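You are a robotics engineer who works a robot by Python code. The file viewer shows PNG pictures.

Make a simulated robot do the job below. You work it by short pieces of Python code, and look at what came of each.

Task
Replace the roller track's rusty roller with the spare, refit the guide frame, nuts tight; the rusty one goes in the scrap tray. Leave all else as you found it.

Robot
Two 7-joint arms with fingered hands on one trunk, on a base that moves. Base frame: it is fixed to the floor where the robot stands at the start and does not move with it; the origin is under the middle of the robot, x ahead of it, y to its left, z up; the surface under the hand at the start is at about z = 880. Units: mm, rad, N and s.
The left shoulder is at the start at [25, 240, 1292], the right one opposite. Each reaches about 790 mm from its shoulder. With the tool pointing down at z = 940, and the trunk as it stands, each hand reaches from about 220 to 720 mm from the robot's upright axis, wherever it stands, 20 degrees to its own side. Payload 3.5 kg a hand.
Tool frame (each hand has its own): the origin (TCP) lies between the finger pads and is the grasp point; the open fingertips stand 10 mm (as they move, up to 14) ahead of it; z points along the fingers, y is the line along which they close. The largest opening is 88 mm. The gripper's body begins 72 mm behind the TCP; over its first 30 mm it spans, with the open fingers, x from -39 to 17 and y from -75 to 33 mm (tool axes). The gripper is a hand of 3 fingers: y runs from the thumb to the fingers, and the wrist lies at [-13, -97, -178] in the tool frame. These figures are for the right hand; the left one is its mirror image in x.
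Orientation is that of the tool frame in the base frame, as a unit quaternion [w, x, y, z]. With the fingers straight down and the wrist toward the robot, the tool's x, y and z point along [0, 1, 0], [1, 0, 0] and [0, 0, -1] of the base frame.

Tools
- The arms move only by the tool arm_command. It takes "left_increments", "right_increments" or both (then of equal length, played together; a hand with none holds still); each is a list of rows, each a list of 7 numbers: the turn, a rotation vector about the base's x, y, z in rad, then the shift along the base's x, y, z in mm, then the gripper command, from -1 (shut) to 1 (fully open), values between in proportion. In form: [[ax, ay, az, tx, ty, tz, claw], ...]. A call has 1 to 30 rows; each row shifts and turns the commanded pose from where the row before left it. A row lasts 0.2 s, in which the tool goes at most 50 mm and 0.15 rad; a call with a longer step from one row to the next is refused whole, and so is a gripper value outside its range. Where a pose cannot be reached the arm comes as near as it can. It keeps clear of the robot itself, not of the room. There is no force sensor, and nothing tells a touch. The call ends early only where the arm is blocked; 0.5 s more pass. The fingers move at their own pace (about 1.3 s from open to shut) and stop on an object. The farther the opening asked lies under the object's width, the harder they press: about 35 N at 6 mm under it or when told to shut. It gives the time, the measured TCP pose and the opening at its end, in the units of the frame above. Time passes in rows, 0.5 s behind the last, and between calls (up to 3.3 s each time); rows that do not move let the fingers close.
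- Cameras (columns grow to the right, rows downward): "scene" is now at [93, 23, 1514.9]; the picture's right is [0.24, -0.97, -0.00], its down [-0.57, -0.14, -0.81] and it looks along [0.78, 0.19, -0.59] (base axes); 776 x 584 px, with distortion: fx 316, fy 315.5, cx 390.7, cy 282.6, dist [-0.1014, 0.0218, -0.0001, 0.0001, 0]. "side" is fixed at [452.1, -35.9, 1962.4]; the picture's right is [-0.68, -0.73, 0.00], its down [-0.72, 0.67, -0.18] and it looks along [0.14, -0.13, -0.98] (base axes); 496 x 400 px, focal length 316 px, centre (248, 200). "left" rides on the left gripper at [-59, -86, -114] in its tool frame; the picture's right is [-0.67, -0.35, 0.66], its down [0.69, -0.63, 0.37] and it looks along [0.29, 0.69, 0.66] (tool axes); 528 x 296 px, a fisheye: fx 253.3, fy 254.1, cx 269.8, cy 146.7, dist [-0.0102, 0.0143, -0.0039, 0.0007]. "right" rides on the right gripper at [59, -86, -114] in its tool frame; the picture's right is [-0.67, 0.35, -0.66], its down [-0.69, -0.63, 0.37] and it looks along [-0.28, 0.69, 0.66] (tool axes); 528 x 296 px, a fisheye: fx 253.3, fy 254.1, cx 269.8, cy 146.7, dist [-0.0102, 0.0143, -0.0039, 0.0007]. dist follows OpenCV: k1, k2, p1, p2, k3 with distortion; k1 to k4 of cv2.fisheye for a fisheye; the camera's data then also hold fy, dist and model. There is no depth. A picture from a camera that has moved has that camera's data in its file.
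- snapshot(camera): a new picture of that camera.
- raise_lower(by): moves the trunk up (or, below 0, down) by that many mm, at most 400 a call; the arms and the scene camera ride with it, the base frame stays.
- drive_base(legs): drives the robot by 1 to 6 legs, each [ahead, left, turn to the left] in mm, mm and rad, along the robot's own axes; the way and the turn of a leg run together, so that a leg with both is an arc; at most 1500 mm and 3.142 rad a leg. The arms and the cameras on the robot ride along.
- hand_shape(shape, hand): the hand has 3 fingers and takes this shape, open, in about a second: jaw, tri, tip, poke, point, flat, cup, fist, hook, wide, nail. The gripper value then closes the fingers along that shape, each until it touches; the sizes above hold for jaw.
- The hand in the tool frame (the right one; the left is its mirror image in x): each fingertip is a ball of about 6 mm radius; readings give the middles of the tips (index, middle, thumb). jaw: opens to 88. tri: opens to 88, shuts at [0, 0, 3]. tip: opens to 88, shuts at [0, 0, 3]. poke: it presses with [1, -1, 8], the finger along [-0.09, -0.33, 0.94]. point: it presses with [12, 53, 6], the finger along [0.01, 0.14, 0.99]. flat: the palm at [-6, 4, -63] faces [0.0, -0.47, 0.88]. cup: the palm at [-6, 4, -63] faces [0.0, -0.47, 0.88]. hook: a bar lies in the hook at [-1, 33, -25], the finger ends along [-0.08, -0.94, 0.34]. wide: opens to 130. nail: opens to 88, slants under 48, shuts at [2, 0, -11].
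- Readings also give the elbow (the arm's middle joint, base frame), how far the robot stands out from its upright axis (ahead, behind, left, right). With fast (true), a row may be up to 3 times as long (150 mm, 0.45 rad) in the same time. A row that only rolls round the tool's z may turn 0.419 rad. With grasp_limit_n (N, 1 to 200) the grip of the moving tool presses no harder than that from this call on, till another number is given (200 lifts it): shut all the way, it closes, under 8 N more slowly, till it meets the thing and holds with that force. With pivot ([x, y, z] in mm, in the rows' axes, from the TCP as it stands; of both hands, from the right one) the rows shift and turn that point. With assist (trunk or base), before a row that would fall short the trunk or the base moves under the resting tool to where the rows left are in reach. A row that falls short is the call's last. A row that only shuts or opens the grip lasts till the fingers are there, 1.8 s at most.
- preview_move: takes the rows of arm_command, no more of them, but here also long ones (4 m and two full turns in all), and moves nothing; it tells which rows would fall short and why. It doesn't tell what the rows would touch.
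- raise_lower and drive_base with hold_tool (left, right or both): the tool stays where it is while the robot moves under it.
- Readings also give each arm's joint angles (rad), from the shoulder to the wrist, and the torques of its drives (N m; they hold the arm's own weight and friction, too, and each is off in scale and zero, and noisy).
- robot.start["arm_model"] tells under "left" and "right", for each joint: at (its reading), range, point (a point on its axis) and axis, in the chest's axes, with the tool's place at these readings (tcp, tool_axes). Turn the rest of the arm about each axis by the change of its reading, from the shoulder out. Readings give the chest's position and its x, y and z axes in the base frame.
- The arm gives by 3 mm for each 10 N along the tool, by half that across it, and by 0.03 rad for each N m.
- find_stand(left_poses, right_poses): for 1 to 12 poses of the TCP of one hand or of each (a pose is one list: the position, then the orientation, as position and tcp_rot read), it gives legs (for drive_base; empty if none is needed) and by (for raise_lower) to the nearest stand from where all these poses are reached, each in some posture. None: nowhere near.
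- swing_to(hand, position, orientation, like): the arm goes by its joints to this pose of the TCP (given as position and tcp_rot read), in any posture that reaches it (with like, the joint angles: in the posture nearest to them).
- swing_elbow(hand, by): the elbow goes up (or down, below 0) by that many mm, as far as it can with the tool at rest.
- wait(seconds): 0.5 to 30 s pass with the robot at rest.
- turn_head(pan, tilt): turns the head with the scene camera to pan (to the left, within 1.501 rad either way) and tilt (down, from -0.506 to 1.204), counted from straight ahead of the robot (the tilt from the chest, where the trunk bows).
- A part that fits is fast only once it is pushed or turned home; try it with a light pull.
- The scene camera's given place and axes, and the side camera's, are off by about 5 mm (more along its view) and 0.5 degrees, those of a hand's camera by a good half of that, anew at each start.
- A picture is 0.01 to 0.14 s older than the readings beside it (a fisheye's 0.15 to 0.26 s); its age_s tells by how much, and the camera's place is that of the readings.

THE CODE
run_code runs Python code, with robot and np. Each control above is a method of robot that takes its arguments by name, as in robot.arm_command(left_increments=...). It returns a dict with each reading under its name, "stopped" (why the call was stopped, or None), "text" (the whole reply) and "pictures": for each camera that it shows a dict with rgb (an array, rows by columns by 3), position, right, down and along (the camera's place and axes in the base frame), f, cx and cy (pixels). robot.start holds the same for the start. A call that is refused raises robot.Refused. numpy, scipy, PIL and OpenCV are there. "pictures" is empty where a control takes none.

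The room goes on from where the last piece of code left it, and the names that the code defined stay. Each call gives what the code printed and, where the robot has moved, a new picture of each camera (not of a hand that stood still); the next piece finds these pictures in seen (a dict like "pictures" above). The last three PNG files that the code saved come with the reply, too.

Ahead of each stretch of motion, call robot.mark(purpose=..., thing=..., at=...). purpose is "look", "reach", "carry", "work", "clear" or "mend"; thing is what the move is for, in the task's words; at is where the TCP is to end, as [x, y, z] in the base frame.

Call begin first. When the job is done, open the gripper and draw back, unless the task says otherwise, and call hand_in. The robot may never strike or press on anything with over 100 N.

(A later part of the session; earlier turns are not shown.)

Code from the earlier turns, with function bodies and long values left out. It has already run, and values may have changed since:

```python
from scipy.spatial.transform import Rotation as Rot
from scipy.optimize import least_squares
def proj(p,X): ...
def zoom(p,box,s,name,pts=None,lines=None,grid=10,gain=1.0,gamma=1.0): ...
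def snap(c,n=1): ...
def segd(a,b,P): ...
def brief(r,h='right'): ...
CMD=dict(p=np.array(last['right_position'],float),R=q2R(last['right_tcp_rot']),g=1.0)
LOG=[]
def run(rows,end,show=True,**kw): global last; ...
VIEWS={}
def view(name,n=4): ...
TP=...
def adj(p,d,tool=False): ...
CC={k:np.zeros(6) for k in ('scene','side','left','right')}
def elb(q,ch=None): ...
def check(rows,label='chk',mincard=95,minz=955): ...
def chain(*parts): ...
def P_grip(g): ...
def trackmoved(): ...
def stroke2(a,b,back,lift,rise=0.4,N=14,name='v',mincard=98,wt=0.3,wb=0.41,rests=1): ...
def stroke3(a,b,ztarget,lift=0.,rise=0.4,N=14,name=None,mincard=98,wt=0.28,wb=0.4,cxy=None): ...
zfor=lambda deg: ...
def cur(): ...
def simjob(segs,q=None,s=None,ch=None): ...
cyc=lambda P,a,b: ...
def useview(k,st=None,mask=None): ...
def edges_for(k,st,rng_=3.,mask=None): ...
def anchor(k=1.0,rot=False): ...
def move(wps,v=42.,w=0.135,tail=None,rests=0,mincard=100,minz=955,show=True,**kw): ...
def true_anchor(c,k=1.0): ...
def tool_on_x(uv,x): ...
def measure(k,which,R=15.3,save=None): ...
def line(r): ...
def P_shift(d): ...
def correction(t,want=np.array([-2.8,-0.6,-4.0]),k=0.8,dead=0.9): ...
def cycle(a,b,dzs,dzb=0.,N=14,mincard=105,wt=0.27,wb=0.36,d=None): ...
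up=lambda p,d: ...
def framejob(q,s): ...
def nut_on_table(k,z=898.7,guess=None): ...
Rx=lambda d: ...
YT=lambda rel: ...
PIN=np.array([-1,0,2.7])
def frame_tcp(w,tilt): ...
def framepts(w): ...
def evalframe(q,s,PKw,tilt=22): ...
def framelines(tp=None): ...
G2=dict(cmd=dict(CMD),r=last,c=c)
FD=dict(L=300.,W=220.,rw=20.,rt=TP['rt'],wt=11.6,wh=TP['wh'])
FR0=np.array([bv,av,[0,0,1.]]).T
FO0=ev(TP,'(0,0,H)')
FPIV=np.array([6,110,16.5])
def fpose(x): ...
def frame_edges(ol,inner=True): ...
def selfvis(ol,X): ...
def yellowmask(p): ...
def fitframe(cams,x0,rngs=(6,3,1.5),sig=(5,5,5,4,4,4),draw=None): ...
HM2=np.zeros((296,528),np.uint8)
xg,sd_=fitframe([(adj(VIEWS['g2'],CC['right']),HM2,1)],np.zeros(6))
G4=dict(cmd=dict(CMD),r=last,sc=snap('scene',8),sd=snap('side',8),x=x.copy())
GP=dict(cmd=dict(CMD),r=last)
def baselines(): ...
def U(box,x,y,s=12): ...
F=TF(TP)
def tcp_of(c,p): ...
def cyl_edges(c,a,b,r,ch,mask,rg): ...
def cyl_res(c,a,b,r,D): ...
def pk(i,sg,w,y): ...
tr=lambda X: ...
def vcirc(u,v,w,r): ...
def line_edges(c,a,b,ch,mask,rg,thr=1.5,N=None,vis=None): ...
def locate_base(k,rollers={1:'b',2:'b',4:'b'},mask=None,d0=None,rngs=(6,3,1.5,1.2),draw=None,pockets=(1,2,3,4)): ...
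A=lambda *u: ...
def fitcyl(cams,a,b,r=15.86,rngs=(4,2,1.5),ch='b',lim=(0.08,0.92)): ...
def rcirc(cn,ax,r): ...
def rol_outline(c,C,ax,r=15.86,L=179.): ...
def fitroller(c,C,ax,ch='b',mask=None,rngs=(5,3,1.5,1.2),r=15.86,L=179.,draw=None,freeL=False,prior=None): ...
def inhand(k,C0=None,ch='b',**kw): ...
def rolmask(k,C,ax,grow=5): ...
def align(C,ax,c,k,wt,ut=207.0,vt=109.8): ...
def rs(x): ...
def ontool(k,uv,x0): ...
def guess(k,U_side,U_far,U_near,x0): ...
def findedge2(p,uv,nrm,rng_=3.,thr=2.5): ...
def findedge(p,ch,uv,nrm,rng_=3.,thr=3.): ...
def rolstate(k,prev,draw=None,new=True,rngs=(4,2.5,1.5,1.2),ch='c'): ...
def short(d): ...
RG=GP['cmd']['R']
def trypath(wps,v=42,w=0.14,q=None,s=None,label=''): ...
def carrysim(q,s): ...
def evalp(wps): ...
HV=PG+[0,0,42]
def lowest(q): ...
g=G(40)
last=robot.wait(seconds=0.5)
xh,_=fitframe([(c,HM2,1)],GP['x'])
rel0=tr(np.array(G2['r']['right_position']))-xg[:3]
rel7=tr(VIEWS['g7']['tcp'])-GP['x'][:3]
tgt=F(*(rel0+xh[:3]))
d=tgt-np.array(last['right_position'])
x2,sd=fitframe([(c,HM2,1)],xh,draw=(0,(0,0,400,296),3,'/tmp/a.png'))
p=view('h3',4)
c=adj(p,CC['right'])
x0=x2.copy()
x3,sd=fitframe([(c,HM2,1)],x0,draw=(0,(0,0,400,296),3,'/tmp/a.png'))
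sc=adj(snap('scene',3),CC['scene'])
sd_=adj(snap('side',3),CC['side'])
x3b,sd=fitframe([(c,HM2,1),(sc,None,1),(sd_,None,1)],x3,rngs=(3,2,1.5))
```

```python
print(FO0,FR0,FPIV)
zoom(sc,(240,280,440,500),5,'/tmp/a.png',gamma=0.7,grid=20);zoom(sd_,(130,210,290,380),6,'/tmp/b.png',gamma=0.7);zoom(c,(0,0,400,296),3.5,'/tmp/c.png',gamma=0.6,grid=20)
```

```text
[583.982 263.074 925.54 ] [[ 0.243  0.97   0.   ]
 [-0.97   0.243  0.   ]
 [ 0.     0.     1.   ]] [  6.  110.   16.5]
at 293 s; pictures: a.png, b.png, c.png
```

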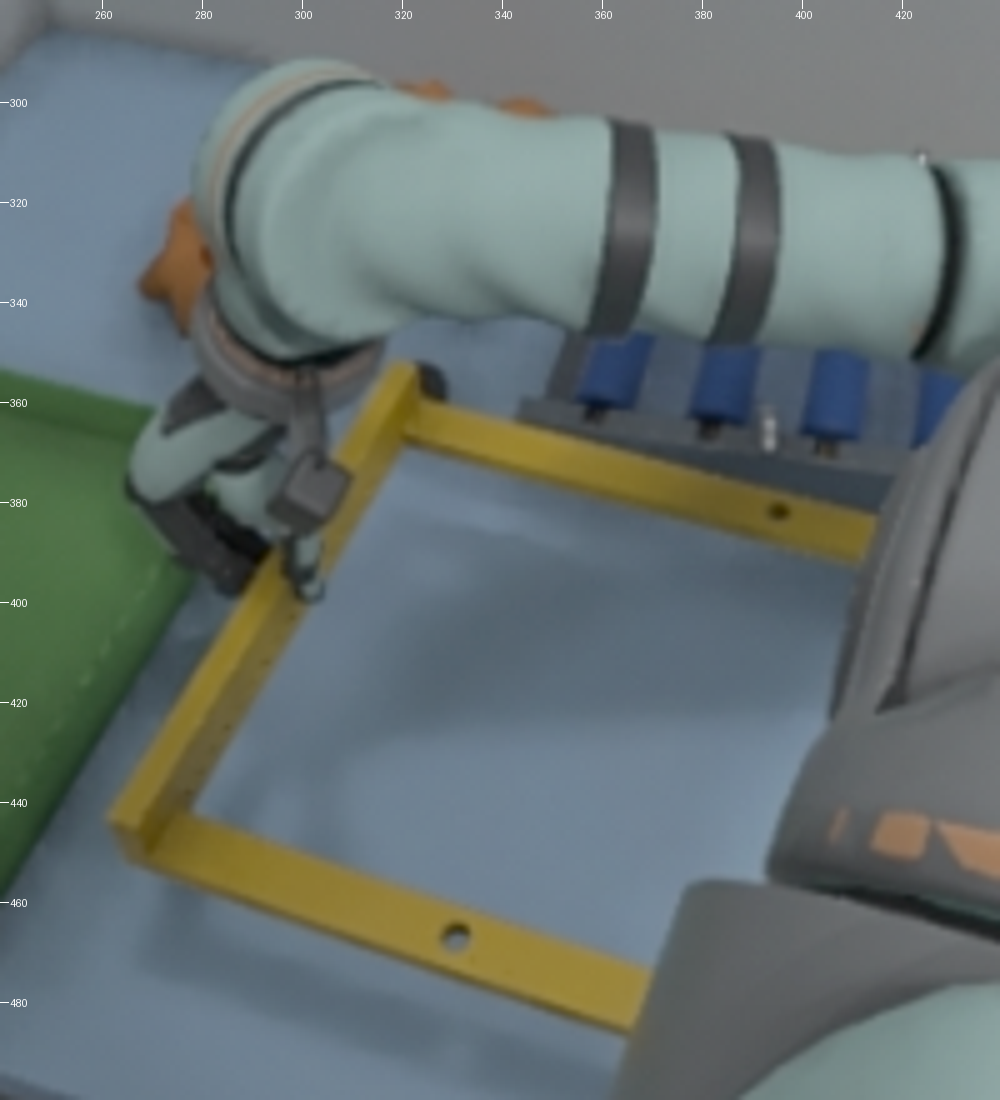

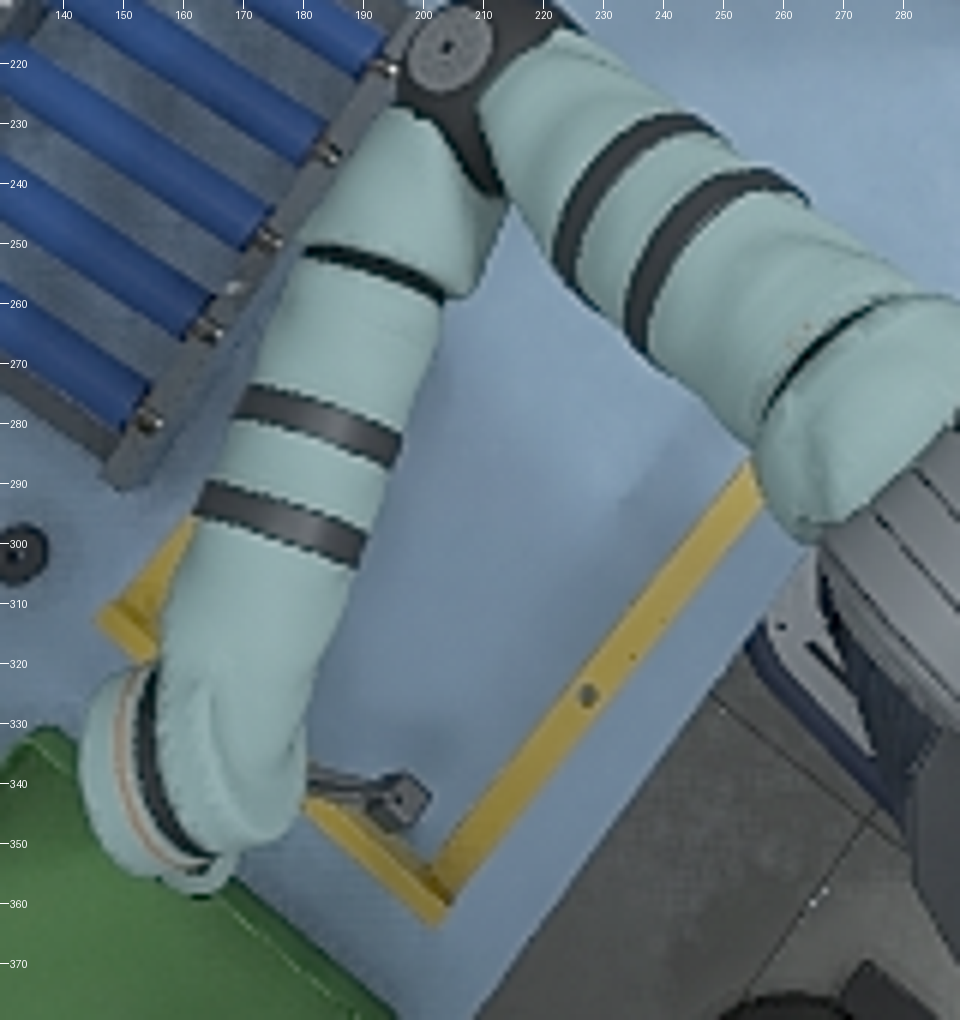

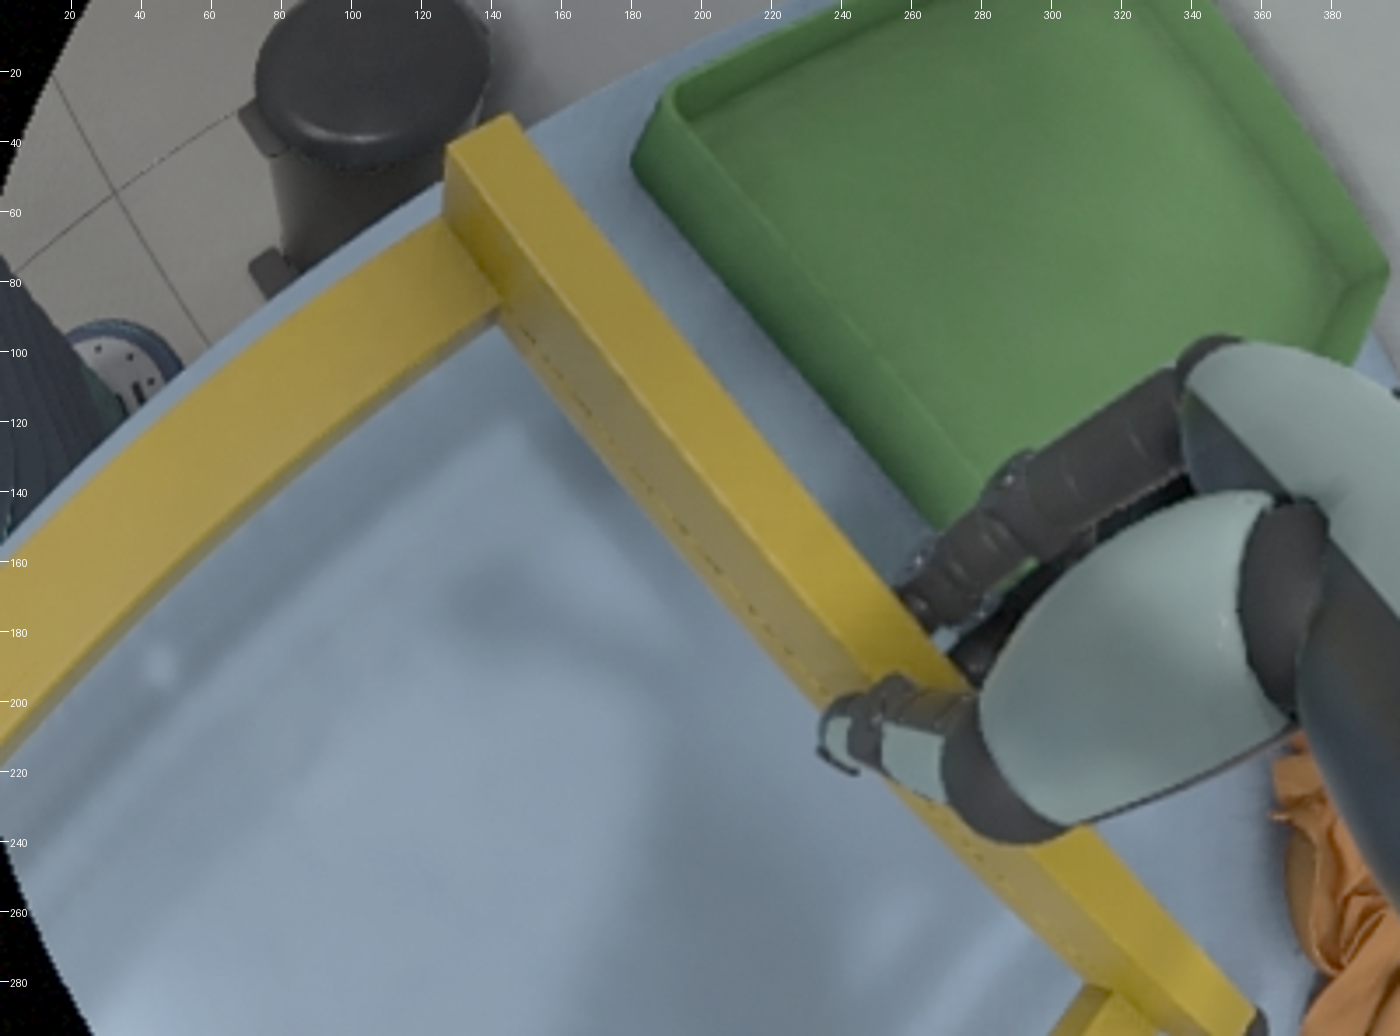

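```python
print(FD)
HN=np.array([TP['nNu'],TP['nNv'],FD['rt']]);HF=np.array([TP['nFu'],TP['nFv'],FD['rt']])
wt,wh,rw,rt,Wd=[FD[k] for k in('wt','wh','rw','rt','W')]
def fitpts(obs,x0):
    def res(x):
        O,R=fpose(x);return np.concatenate([(proj(c_,(O+R@np.array(X))[None])[0]-np.array(u))*w for c_,X,u,w in obs])
    s=least_squares(res,x0,loss='soft_l1');print('res',res(s.x).round(1));return s.x
obs=[(c,(wt,0,wh),(127,41),1),(c,(0,0,wh),(145,31.5),1),(c,(wt,0,rt),(126,60.5),1),(c,(wt,rw,rt),(143,85.5),1),(c,(wt,Wd-rw,rt),(317,282),1),(c,(0,Wd,wh),(359,290),1),
     (sc,HN,(330.7,466.7),2),(sc,HF,(395.2,381.8),2),(sd_,HN,(227.4,325.2),2)]
x3=fitpts(obs,x3);print(x3.round(2))
x3b,sd=fitframe([(c,HM2,1),(sc,None,1),(sd_,None,1)],x3,rngs=(3,2,1.5),draw=(0,(0,0,400,296),3,'/tmp/a.png'));print(x3b.round(2),sd.round(2),tr(VIEWS['h3']['tcp'])-x3b[:3])
O,R=fpose(x3b)
for n_,X in dict(nearend=(300,10,0),farend=(300,210,0),nearwall=(0,0,0),farwall=(0,220,0)).items(): print(n_,(O+R@np.array(X)).round(1))
```

```text
{'L': 300.0, 'W': 220.0, 'rw': 20.0, 'rt': np.float64(9.018059687694837), 'wt': 11.6, 'wh': np.float64(31.010906256348104)}
res [-0.  -0.3  0.  -0.4 -1.   0.5  0.1  0.4  0.7  1.4 -0.5 -1.  -1.1 -0.   0.   0.4 -1.4 -0.3]
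[ -50.35 -253.84   42.82    0.32    1.21   -7.13]
[ -50.77 -254.04   42.01    0.42    0.88   -7.03] [0.1  0.1  0.2  0.11 0.13 0.05] [  1.162 110.203  59.296]
nearend [370.3 -32.3 962.3]
farend [568.8  -7.7 963.5]
nearwall [323.5 264.2 967. ]
farwall [541.9 291.2 968.3]
at 293 s; pictures: a.png
```

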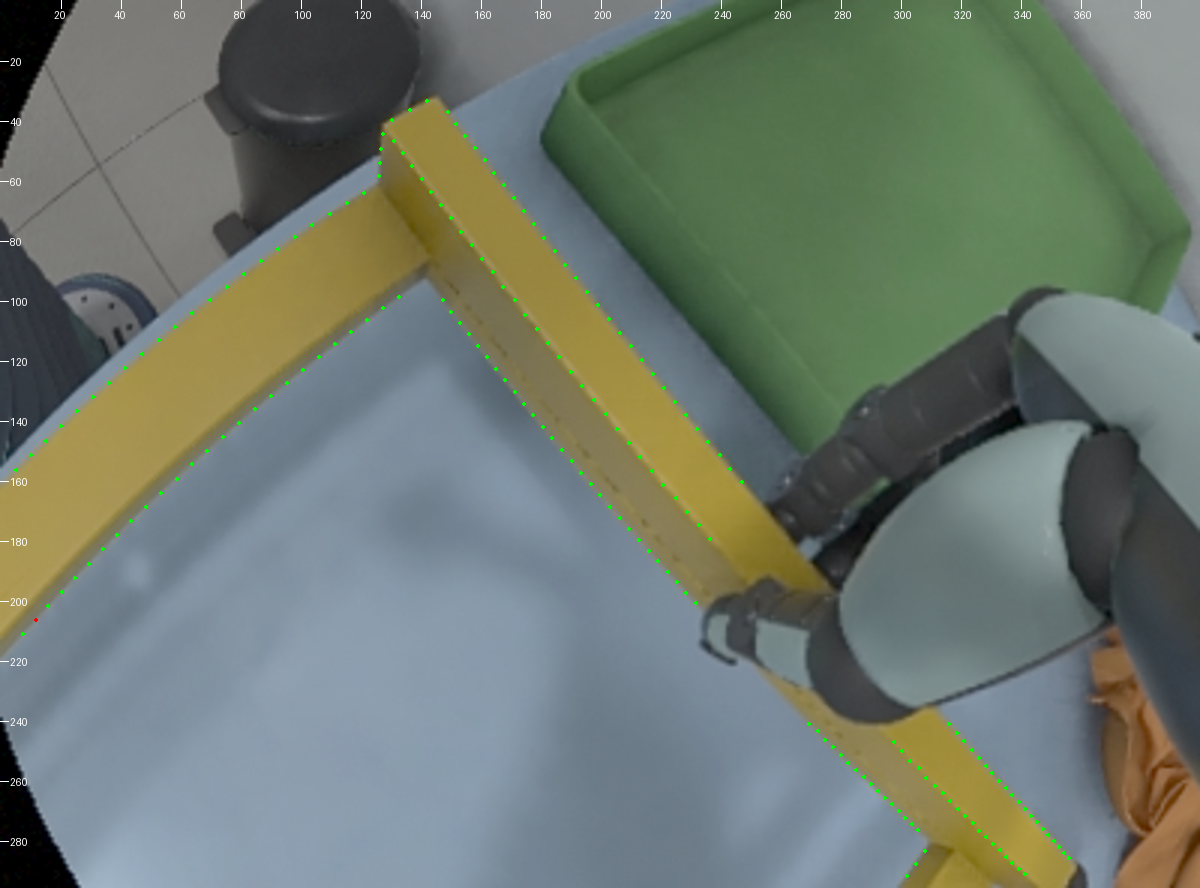

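```python
def hand_for(xnow,xt):
    O,R=fpose(np.array(xnow,float));Ot,Rt=fpose(np.array(xt,float));Q=Rt@R.T;tcp=np.array(last['right_position'])
    new=Ot+Q@(tcp-O);return CMD['p']+new-tcp,Q@CMD['R']
pt,Rt=hand_for(x3b,[0,0,36,0,0,0]);print(pt,np.degrees(Rot.from_matrix(Rt@CMD['R'].T).as_rotvec()))
# bell-shaped speed, so the frame is not swung in the grip
def bell(p1,R1,N,lift=0.,g=-1,start=None):
    s=start or CMD;t=np.linspace(0,1,N+1);f=t-np.sin(2*np.pi*t)/(2*np.pi)*0.85;rv=Rot.from_matrix(R1@s['R'].T).as_rotvec()
    P=s['p']+np.outer(f,p1-s['p']);P[:,2]+=lift*np.sin(np.pi*t)**2
    return [[float(x) for x in np.r_[rv*(f[i+1]-f[i]),P[i+1]-P[i],g]] for i in range(N)],dict(p=np.array(p1,float),R=R1,g=g)
rows,end=bell(pt,Rt,16,lift=5)
Q=check(rows);print(Q[-1].round(2),robot.preview_move(right_increments=rows)['text'][:40])
p_=CMD['p'].copy();mf=1e9
for r,qq in zip(rows,Q):
    p_=p_+np.array(r[3:6]);P=elb(qq);fp=framepts(p_+RG@PIN);mf=min(mf,segd(P[1],P[3],fp),segd(P[3],P[5],fp))
print('frame clearance',mf);assert mf>120
run(rows,end)
last=robot.wait(seconds=0.5)
p=view('h4',4);c=adj(p,CC['right']);sc=adj(snap('scene',4),CC['scene']);sd_=adj(snap('side',4),CC['side'])
zoom(sc,(310,240,490,400),6,'/tmp/a.png',gamma=0.7,grid=20);zoom(sd_,(70,165,230,320),6.5,'/tmp/b.png',gamma=0.7);zoom(c,(0,0,400,296),3.5,'/tmp/c.png',gamma=0.6,grid=20)
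```

```text
[690.187 286.433 981.911] [-0.958  0.189  7.029]
chk card 221 elbow zmin 1132 elbow0 [ 577.  -28. 1132.] elbow1 [ 590.   -5. 1160.] limit margin j4 0.36
[ 0.04  1.1   0.31  1.24  1.8  -1.71 -0.25] every row is in reach
right fingertips a
frame clearance 162.53382018180736
t 297.0 stopped None pos [692.3, 287.1, 980.2] gap 3.3
 yaw(rel) 96.96 z axis [ 0.086 -0.254 -0.963] elbow [587.6, -6.2, 1162.5]
 q [0.033, 1.105, 0.298, 1.236, 1.808, -1.696, -0.25] tau [6.03, 14.56, 5.92, 2.37, 0.04, -0.02, 0.03]
 tips [[4.7, 5.9, 3.4], [-8.7, 7.6, 3.1], [-1.7, -12.5, 1.9]] base [76.6, -73.0, 1.604] chest [80.2, -93.7, 1290.7]
 cmd [690.187 286.433 981.911] err [ 2.113  0.667 -1.711] [ 0.22   0.303 -0.034]
at 298 s; pictures: scene, right, side, a.png, b.png, c.png
```

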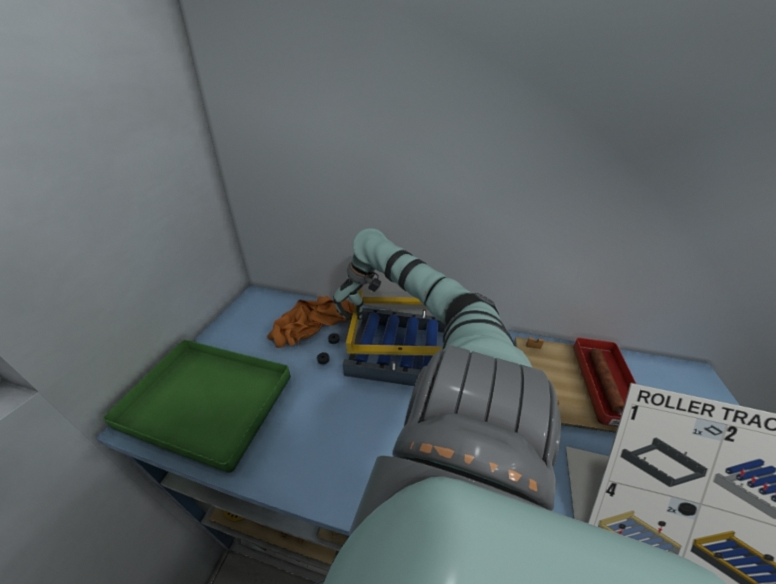

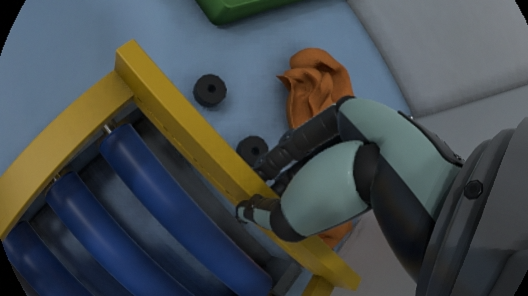

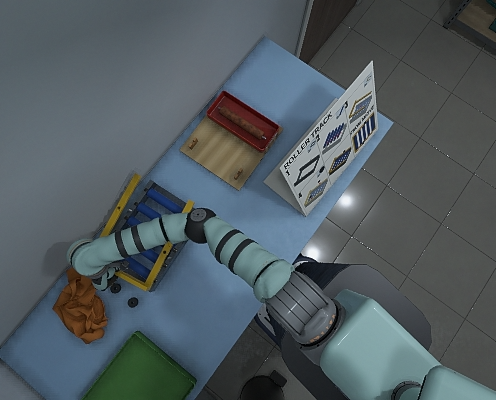

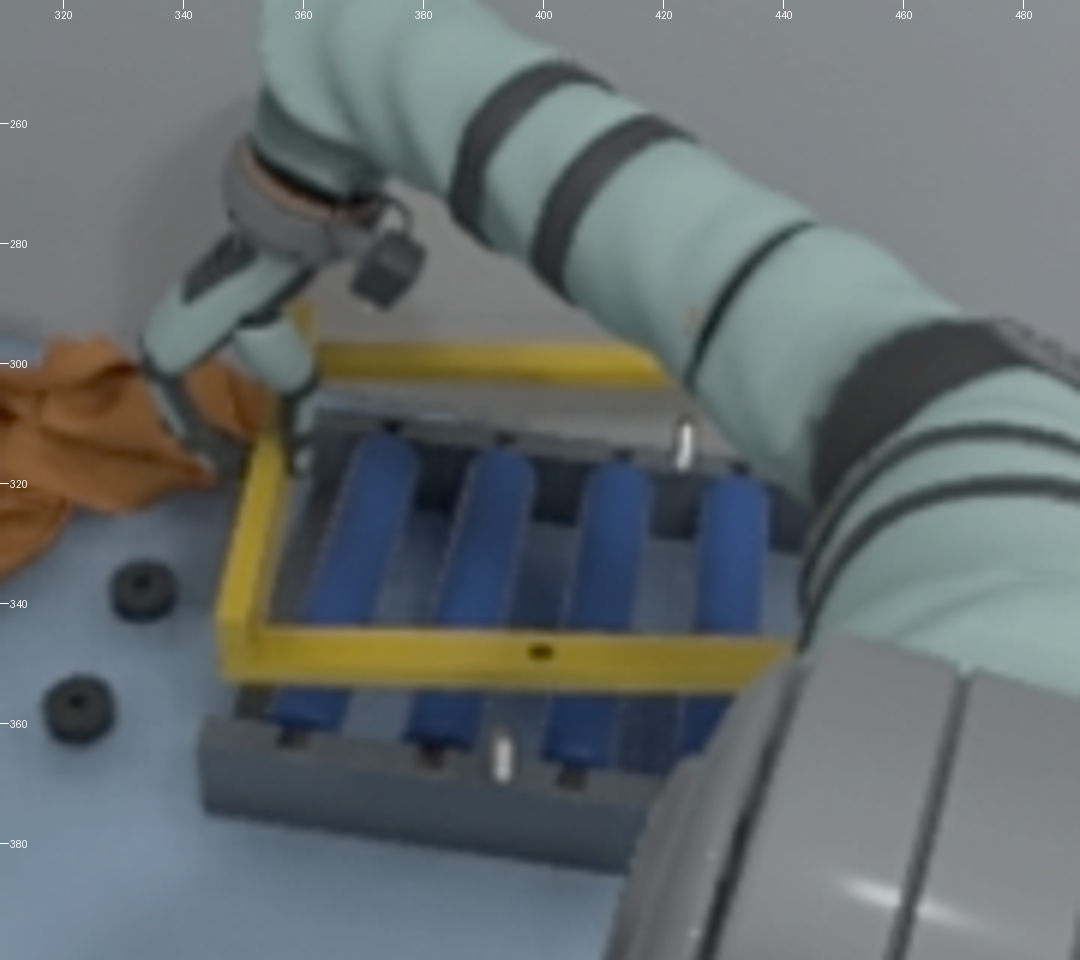

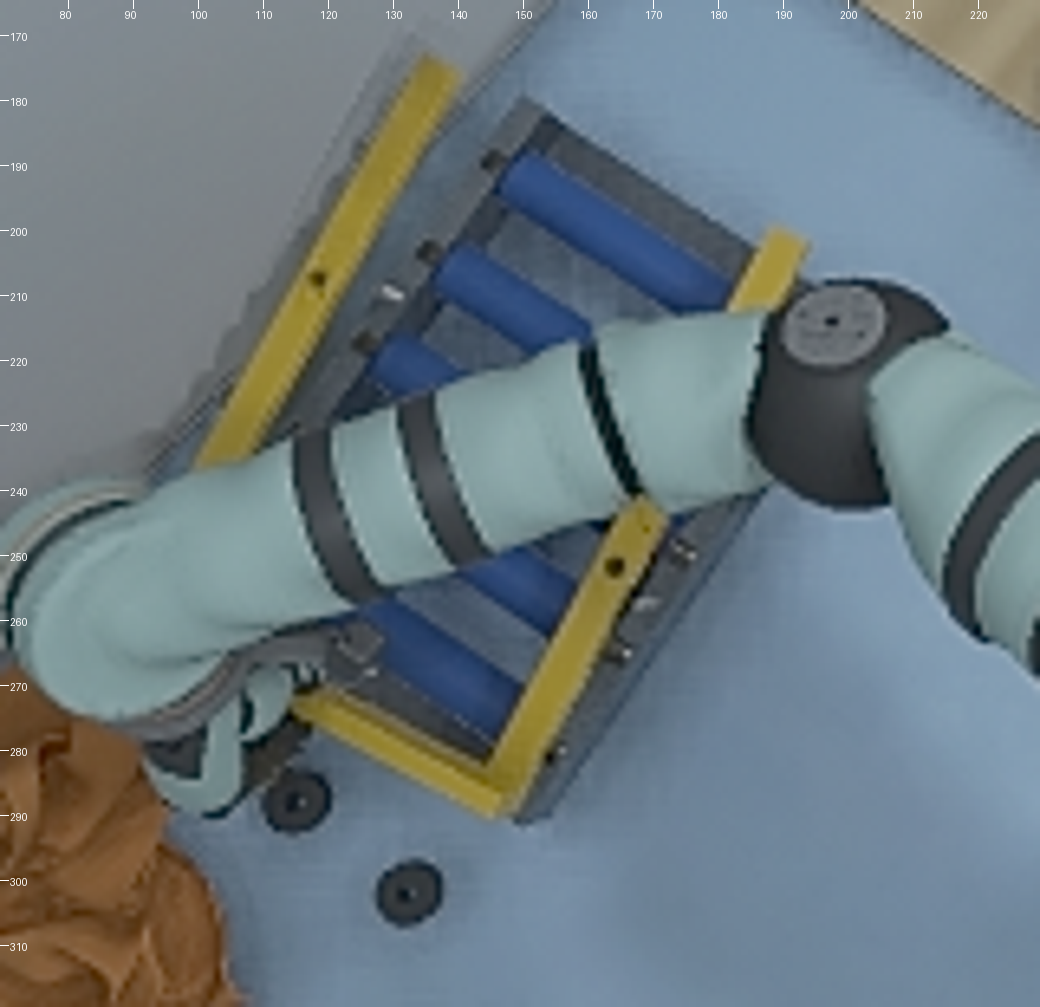

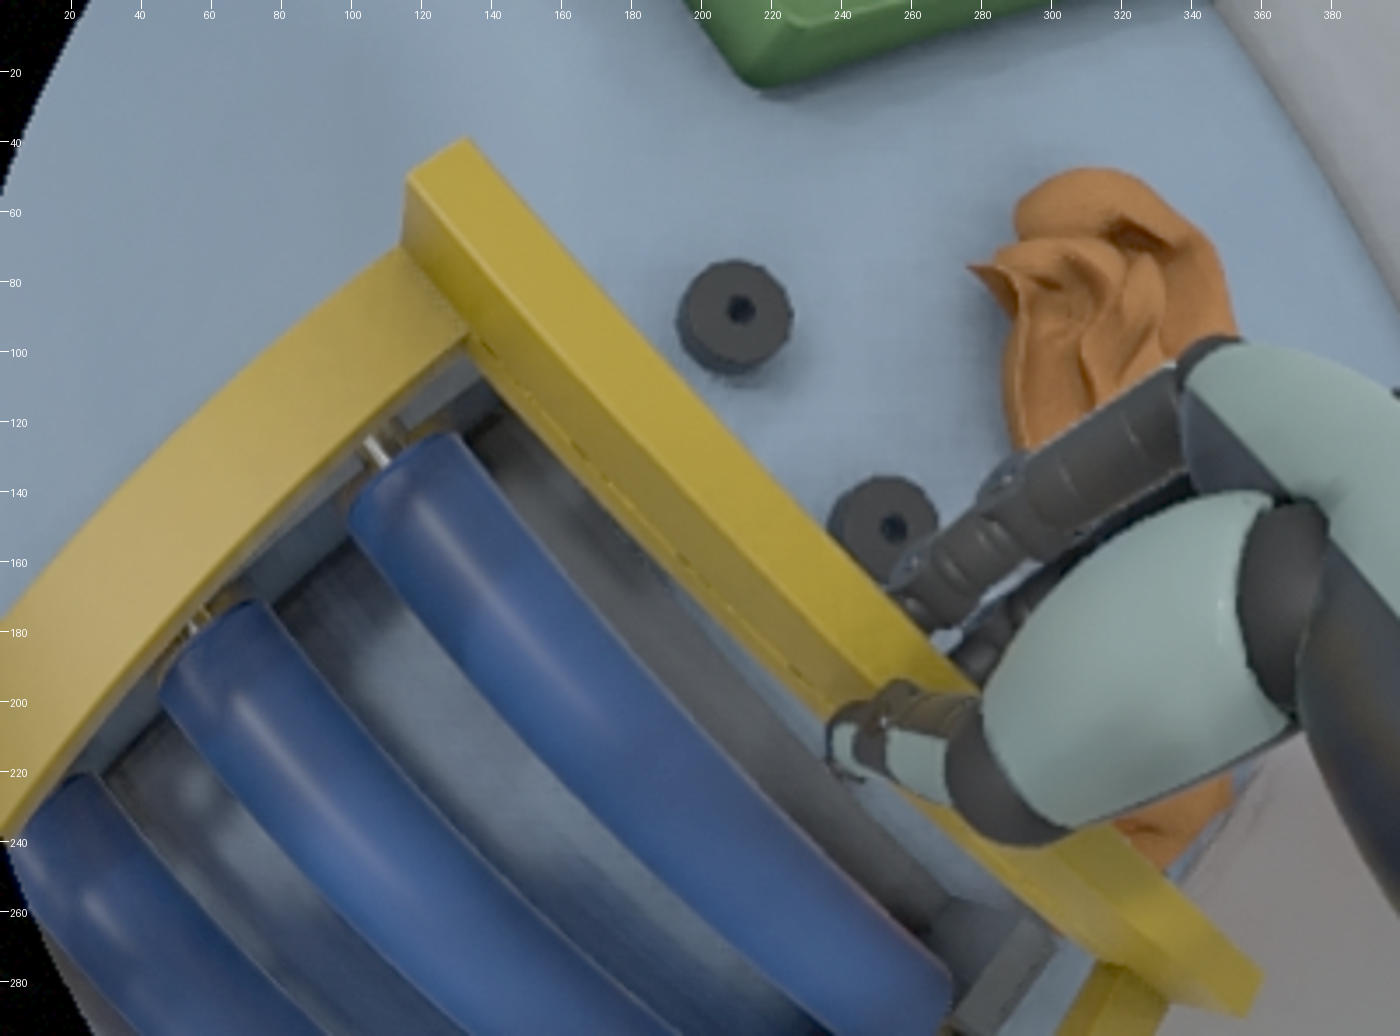

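```python
obs=[(c,(wt,0,wh),(116,49),1),(c,(0,0,wh),(133,38.5),1),(c,(wt,0,rt),(114,68.5),1),(c,(wt,rw,rt),(133.5,93.5),1),(c,(wt,Wd-rw,rt),(315,274),1),(c,(0,Wd,wh),(360.5,277.5),1),
     (sc,HN,(399.4,348),2),(sd_,HF,(118.3,207.2),2),(sd_,HN,(164,251.6),2)]
x4=fitpts(obs,[0,0,35,0,0,5]);print(x4.round(2))
def holes(x,label=''):
    O,R=fpose(x);o=[]
    for H_ in(HN,HF): o.append(FR0.T@(O+R@(H_*[1,1,0])-FO0)-H_*[1,1,0])
    print(label,np.round(x,2),'near hole-stud',o[0].round(1),'far',o[1].round(1));return o
x4b,sd=fitframe([(c,HM2,1),(sc,None,1),(sd_,None,1)],x4,rngs=(3,2,1.5),draw=(0,(0,0,400,296),3,'/tmp/a.png'));holes(x4b,'all');print(tr(VIEWS['h4']['tcp'])-x4b[:3])
holes(fitframe([(c,HM2,1)],x4b,rngs=(2,1.5))[0],'hand');holes(fitframe([(sc,None,1),(sd_,None,1)],x4b,rngs=(2,1.5))[0],'far cams')
# reference: frame on the studs, 17 mm up
cg=adj(VIEWS['g4'],CC['right']);scg,sdg=G4['sc'],G4['sd']
print(np.linalg.norm(scg['position']-sc['position']),np.linalg.norm(sdg['position']-sd_['position']))
holes(fitframe([(cg,HM2,1),(scg,None,1),(sdg,None,1)],G4['x'],rngs=(3,2,1.5))[0],'ref all');holes(fitframe([(cg,HM2,1)],G4['x'],rngs=(2,1.5))[0],'ref hand');holes(fitframe([(scg,None,1),(sdg,None,1)],G4['x'],rngs=(2,1.5))[0],'ref far cams')
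```

```text
res [-0.7 -0.   0.4 -1.3 -1.4  0.6  0.4  1.   4.3  0.8 -1.8 -0.6 -2.1  0.1  0.4  0.2 -1.3  1. ]
[ 1.49  3.71 34.5  -3.02 -2.5   5.44]
all [ 0.92  2.97 32.95 -2.89 -2.99  5.63] near hole-stud [10.8 14.3 44. ] far [-8.9 18.6 36.2]
[  1.935 107.571  62.856]
hand [ 1.47  2.92 34.78 -1.43 -2.26  5.05] near hole-stud [10.3 13.2 41.9] far [-7.4 17.3 38.7]
far cams [ 2.13  0.9  35.69 -3.25 -2.15  6.33] near hole-stud [12.9 13.6 45.6] far [-9.3 18.3 35.8]
3.0136911570514004 7.6035961001593755
ref all [ 2.53  1.18 17.19 -2.17  0.1   0.19] near hole-stud [ 2.8  1.  20.8] far [ 2.2  1.  13.1]
ref hand [ 1.65 -1.34 14.82  0.21 -0.16 -0.85] near hole-stud [ 0.2 -3.  14.8] far [ 3.2 -3.8 15.7]
ref far cams [ 0.8   5.66 12.51 -0.45  0.68  0.02] near hole-stud [ 0.6  5.6 11.9] far [0.6 5.6 9.7]
at 298 s; pictures: a.png
```

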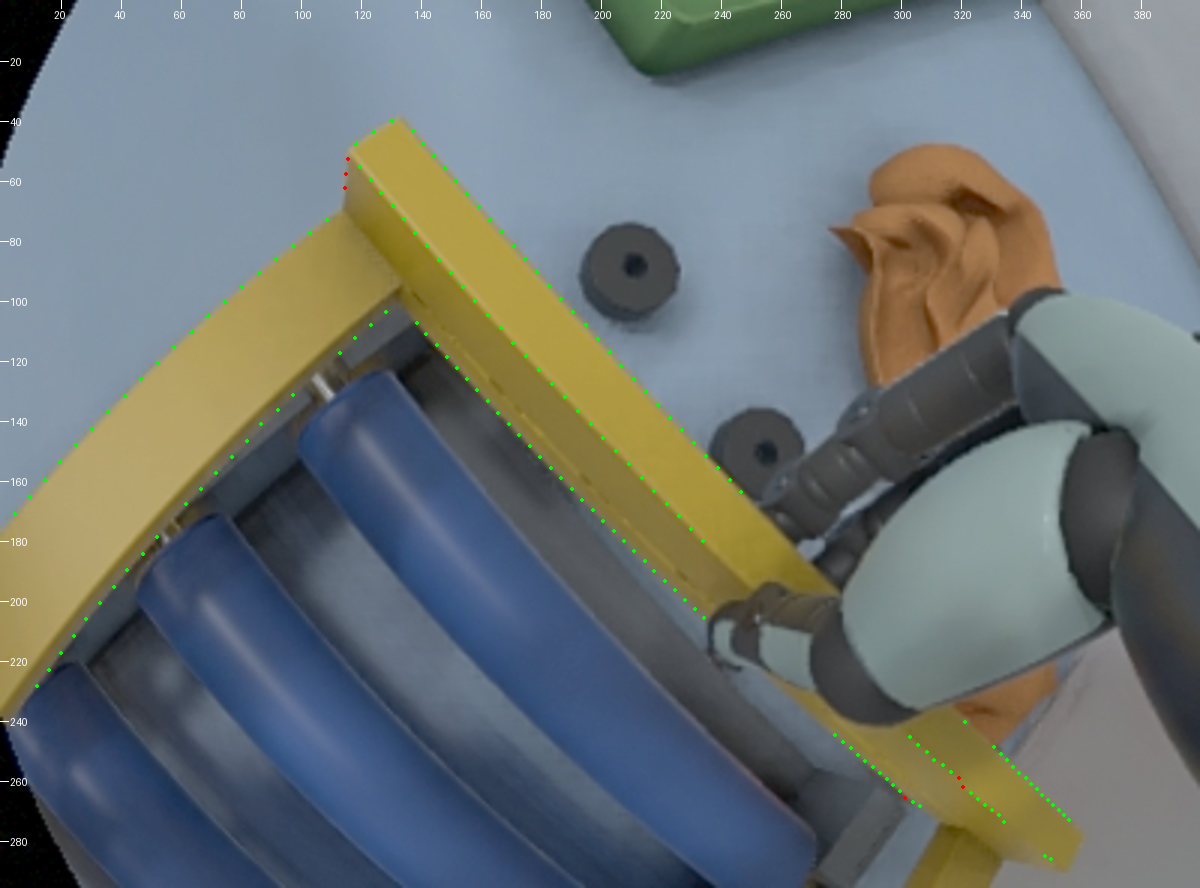

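```python
scg,sdg=adj(G4['sc'],CC['scene']),adj(G4['sd'],CC['side'])
def fit3(c,sc,sd_,x0,label='',draw=None):
    xa=fitframe([(c,HM2,1),(sc,None,1),(sd_,None,1)],x0,rngs=(4,3,2,1.5),draw=draw)[0];holes(xa,label+' all')
    xh=fitframe([(c,HM2,1)],xa,rngs=(3,2,1.5))[0];holes(xh,label+' hand');xf=fitframe([(sc,None,1),(sd_,None,1)],xa,rngs=(2,1.5))[0];holes(xf,label+' far ');return xa,xh,xf
REF4=fit3(cg,scg,sdg,G4['x'],'ref')
def look3(k):
    p=view(k,4);return adj(p,CC['right']),adj(snap('scene',4),CC['scene']),adj(snap('side',4),CC['side'])
c_b,sc_b,sd_b=look3('h5')
X5=fit3(c_b,sc_b,sd_b,x4b,'now',draw=(0,(0,0,400,296),3,'/tmp/a.png'))
r=robot.snapshot(camera='side');print(r.get('right_fingertips'),r.get('time_s'))
fitframe([(sc_b,None,1),(sd_b,None,1)],X5[2],rngs=(1.5,),draw=(1,(70,165,230,320),6.5,'/tmp/b.png'))
fitframe([(sc_b,None,1),(sd_b,None,1)],X5[2],rngs=(1.5,),draw=(0,(310,240,490,400),6,'/tmp/c.png'))
```

```text
ref all [ 2.32  0.74 16.76 -1.78  0.31 -0.06] near hole-stud [ 2.1  0.1 19.2] far [ 2.3 -0.  12.7]
ref hand [ 2.12  0.2  16.15 -1.23  0.29 -0.26] near hole-stud [ 1.6 -0.7 17.7] far [ 2.5 -1.  13.1]
ref far  [ 1.29  0.91 17.53 -1.72  0.47 -0.18] near hole-stud [ 0.8  0.1 19.6] far [ 1.5 -0.2 13.1]
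now all [ 0.88  2.94 32.87 -2.91 -3.    5.64] near hole-stud [10.8 14.3 44. ] far [-9.  18.6 36.2]
now hand [ 1.44  2.92 34.75 -1.43 -2.32  5.07] near hole-stud [10.4 13.2 42. ] far [-7.4 17.4 38.9]
now far  [ 2.04  0.75 35.7  -3.29 -2.15  6.39] near hole-stud [12.9 13.6 45.6] far [-9.5 18.3 35.7]
None None
at 298 s; pictures: a.png, b.png, c.png
```

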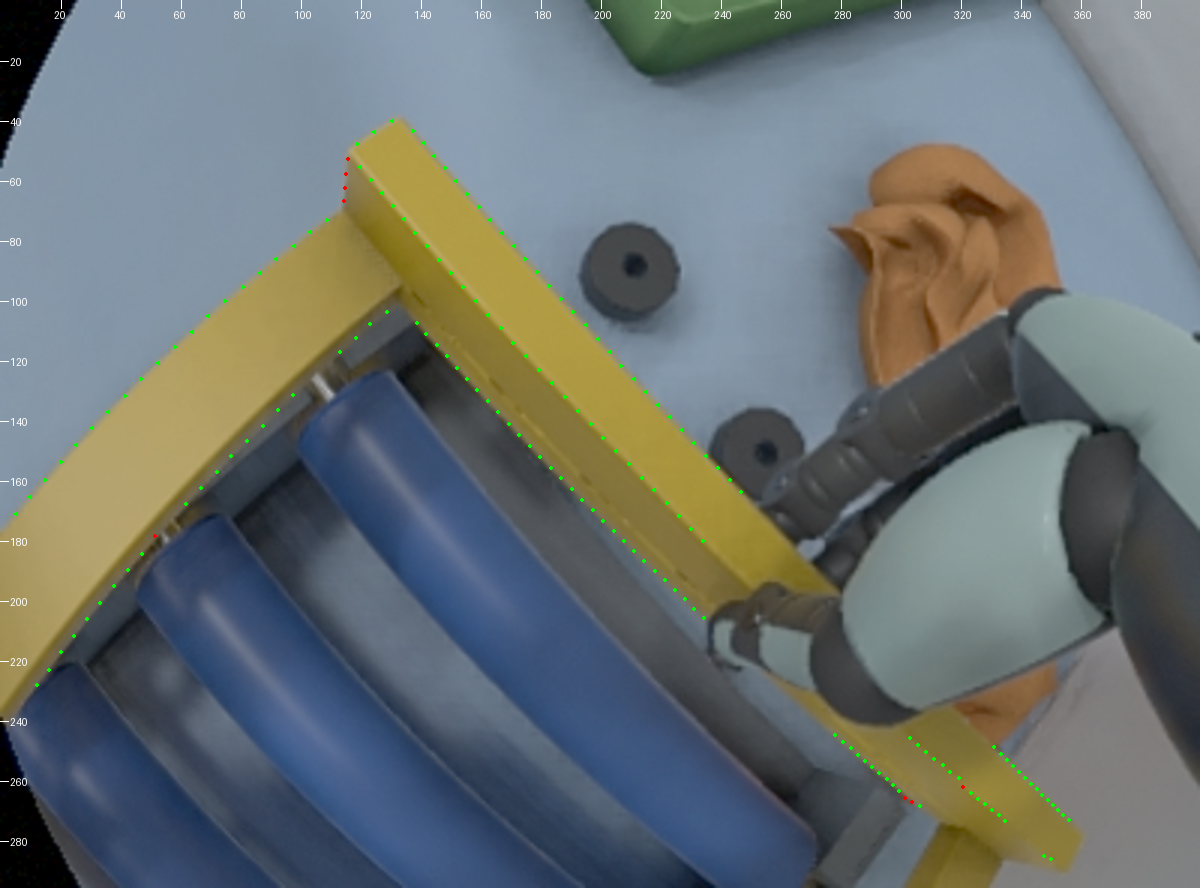

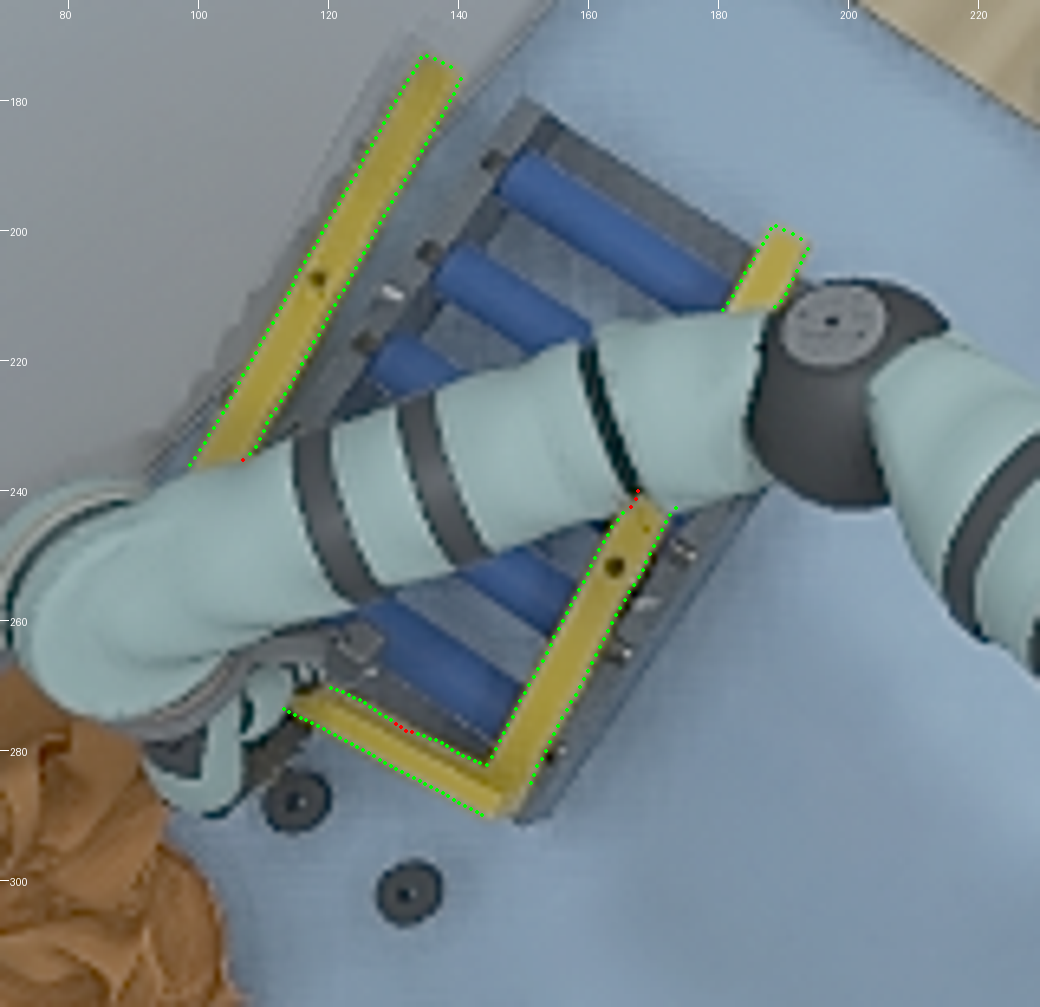

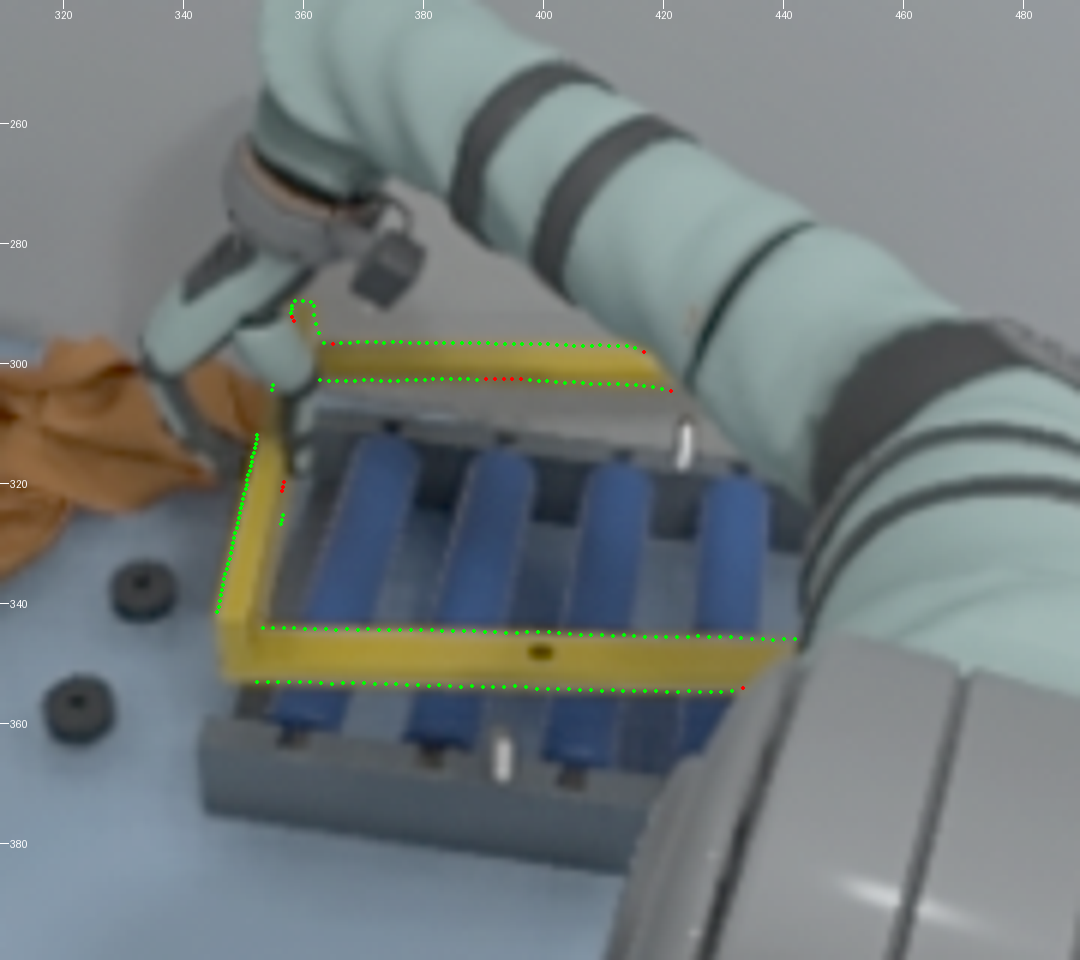

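```python
xc=X5[2]
for i in range(3):
    last=robot.wait(seconds=0.5);print(last['time_s'],last['right_position'],last['right_fingertips'])
    c_b,sc_b,sd_b=look3('h6_%d'%i)
    xf=fitframe([(sc_b,None,1),(sd_b,None,1)],xc,rngs=(2.5,2.5,2,1.5))[0];holes(xf,'far ');xh=fitframe([(c_b,HM2,1)],xf,rngs=(6,3,2,1.5))[0];holes(xh,'hand');xc=xf
fitframe([(sc_b,None,1),(sd_b,None,1)],xf,rngs=(1.5,),draw=(1,(70,165,230,320),6.5,'/tmp/b.png'))
fitframe([(c_b,HM2,1)],xh,rngs=(1.5,),draw=(0,(0,0,400,296),3,'/tmp/a.png'))
```

```text
298.0 [691.9, 287.3, 980.3] [[4.7, 5.9, 3.4], [-8.7, 7.6, 3.1], [-0.7, -11.7, 1.5]]
far  [ 1.78  0.86 35.36 -3.39 -2.    6.7 ] near hole-stud [13.1 14.4 45.1] far [-10.4  19.3  34.7]
hand [ 1.04  0.63 33.2  -1.61 -3.15  6.41] near hole-stud [12.2 13.9 42.5] far [-10.4  18.9  39.3]
298.5 [691.9, 287.3, 980.3] [[4.7, 5.9, 3.4], [-10.4, 6.9, 2.9], [-1.3, -12.8, 2.1]]
far  [ 1.51  1.09 35.3  -2.46 -2.    6.6 ] near hole-stud [12.7 14.5 43.5] far [-10.5  19.5  36.4]
hand [ 1.05  0.69 33.21 -1.72 -3.07  6.34] near hole-stud [12.  13.8 42.5] far [-10.3  18.7  38.8]
299.1 [691.9, 287.3, 980.3] [[4.7, 5.9, 3.4], [-10.4, 6.9, 2.9], [-1.3, -12.8, 2.1]]
far  [ 1.61  0.84 35.75 -1.51 -2.06  5.74] near hole-stud [11.5 12.6 42.6] far [-8.7 17.1 38.9]
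hand [ 1.03  0.88 33.19  0.34 -2.94  4.84] near hole-stud [ 9.8 11.1 38.8] far [-7.4 15.1 42.4]
at 299 s; pictures: scene, side, b.png, a.png
```

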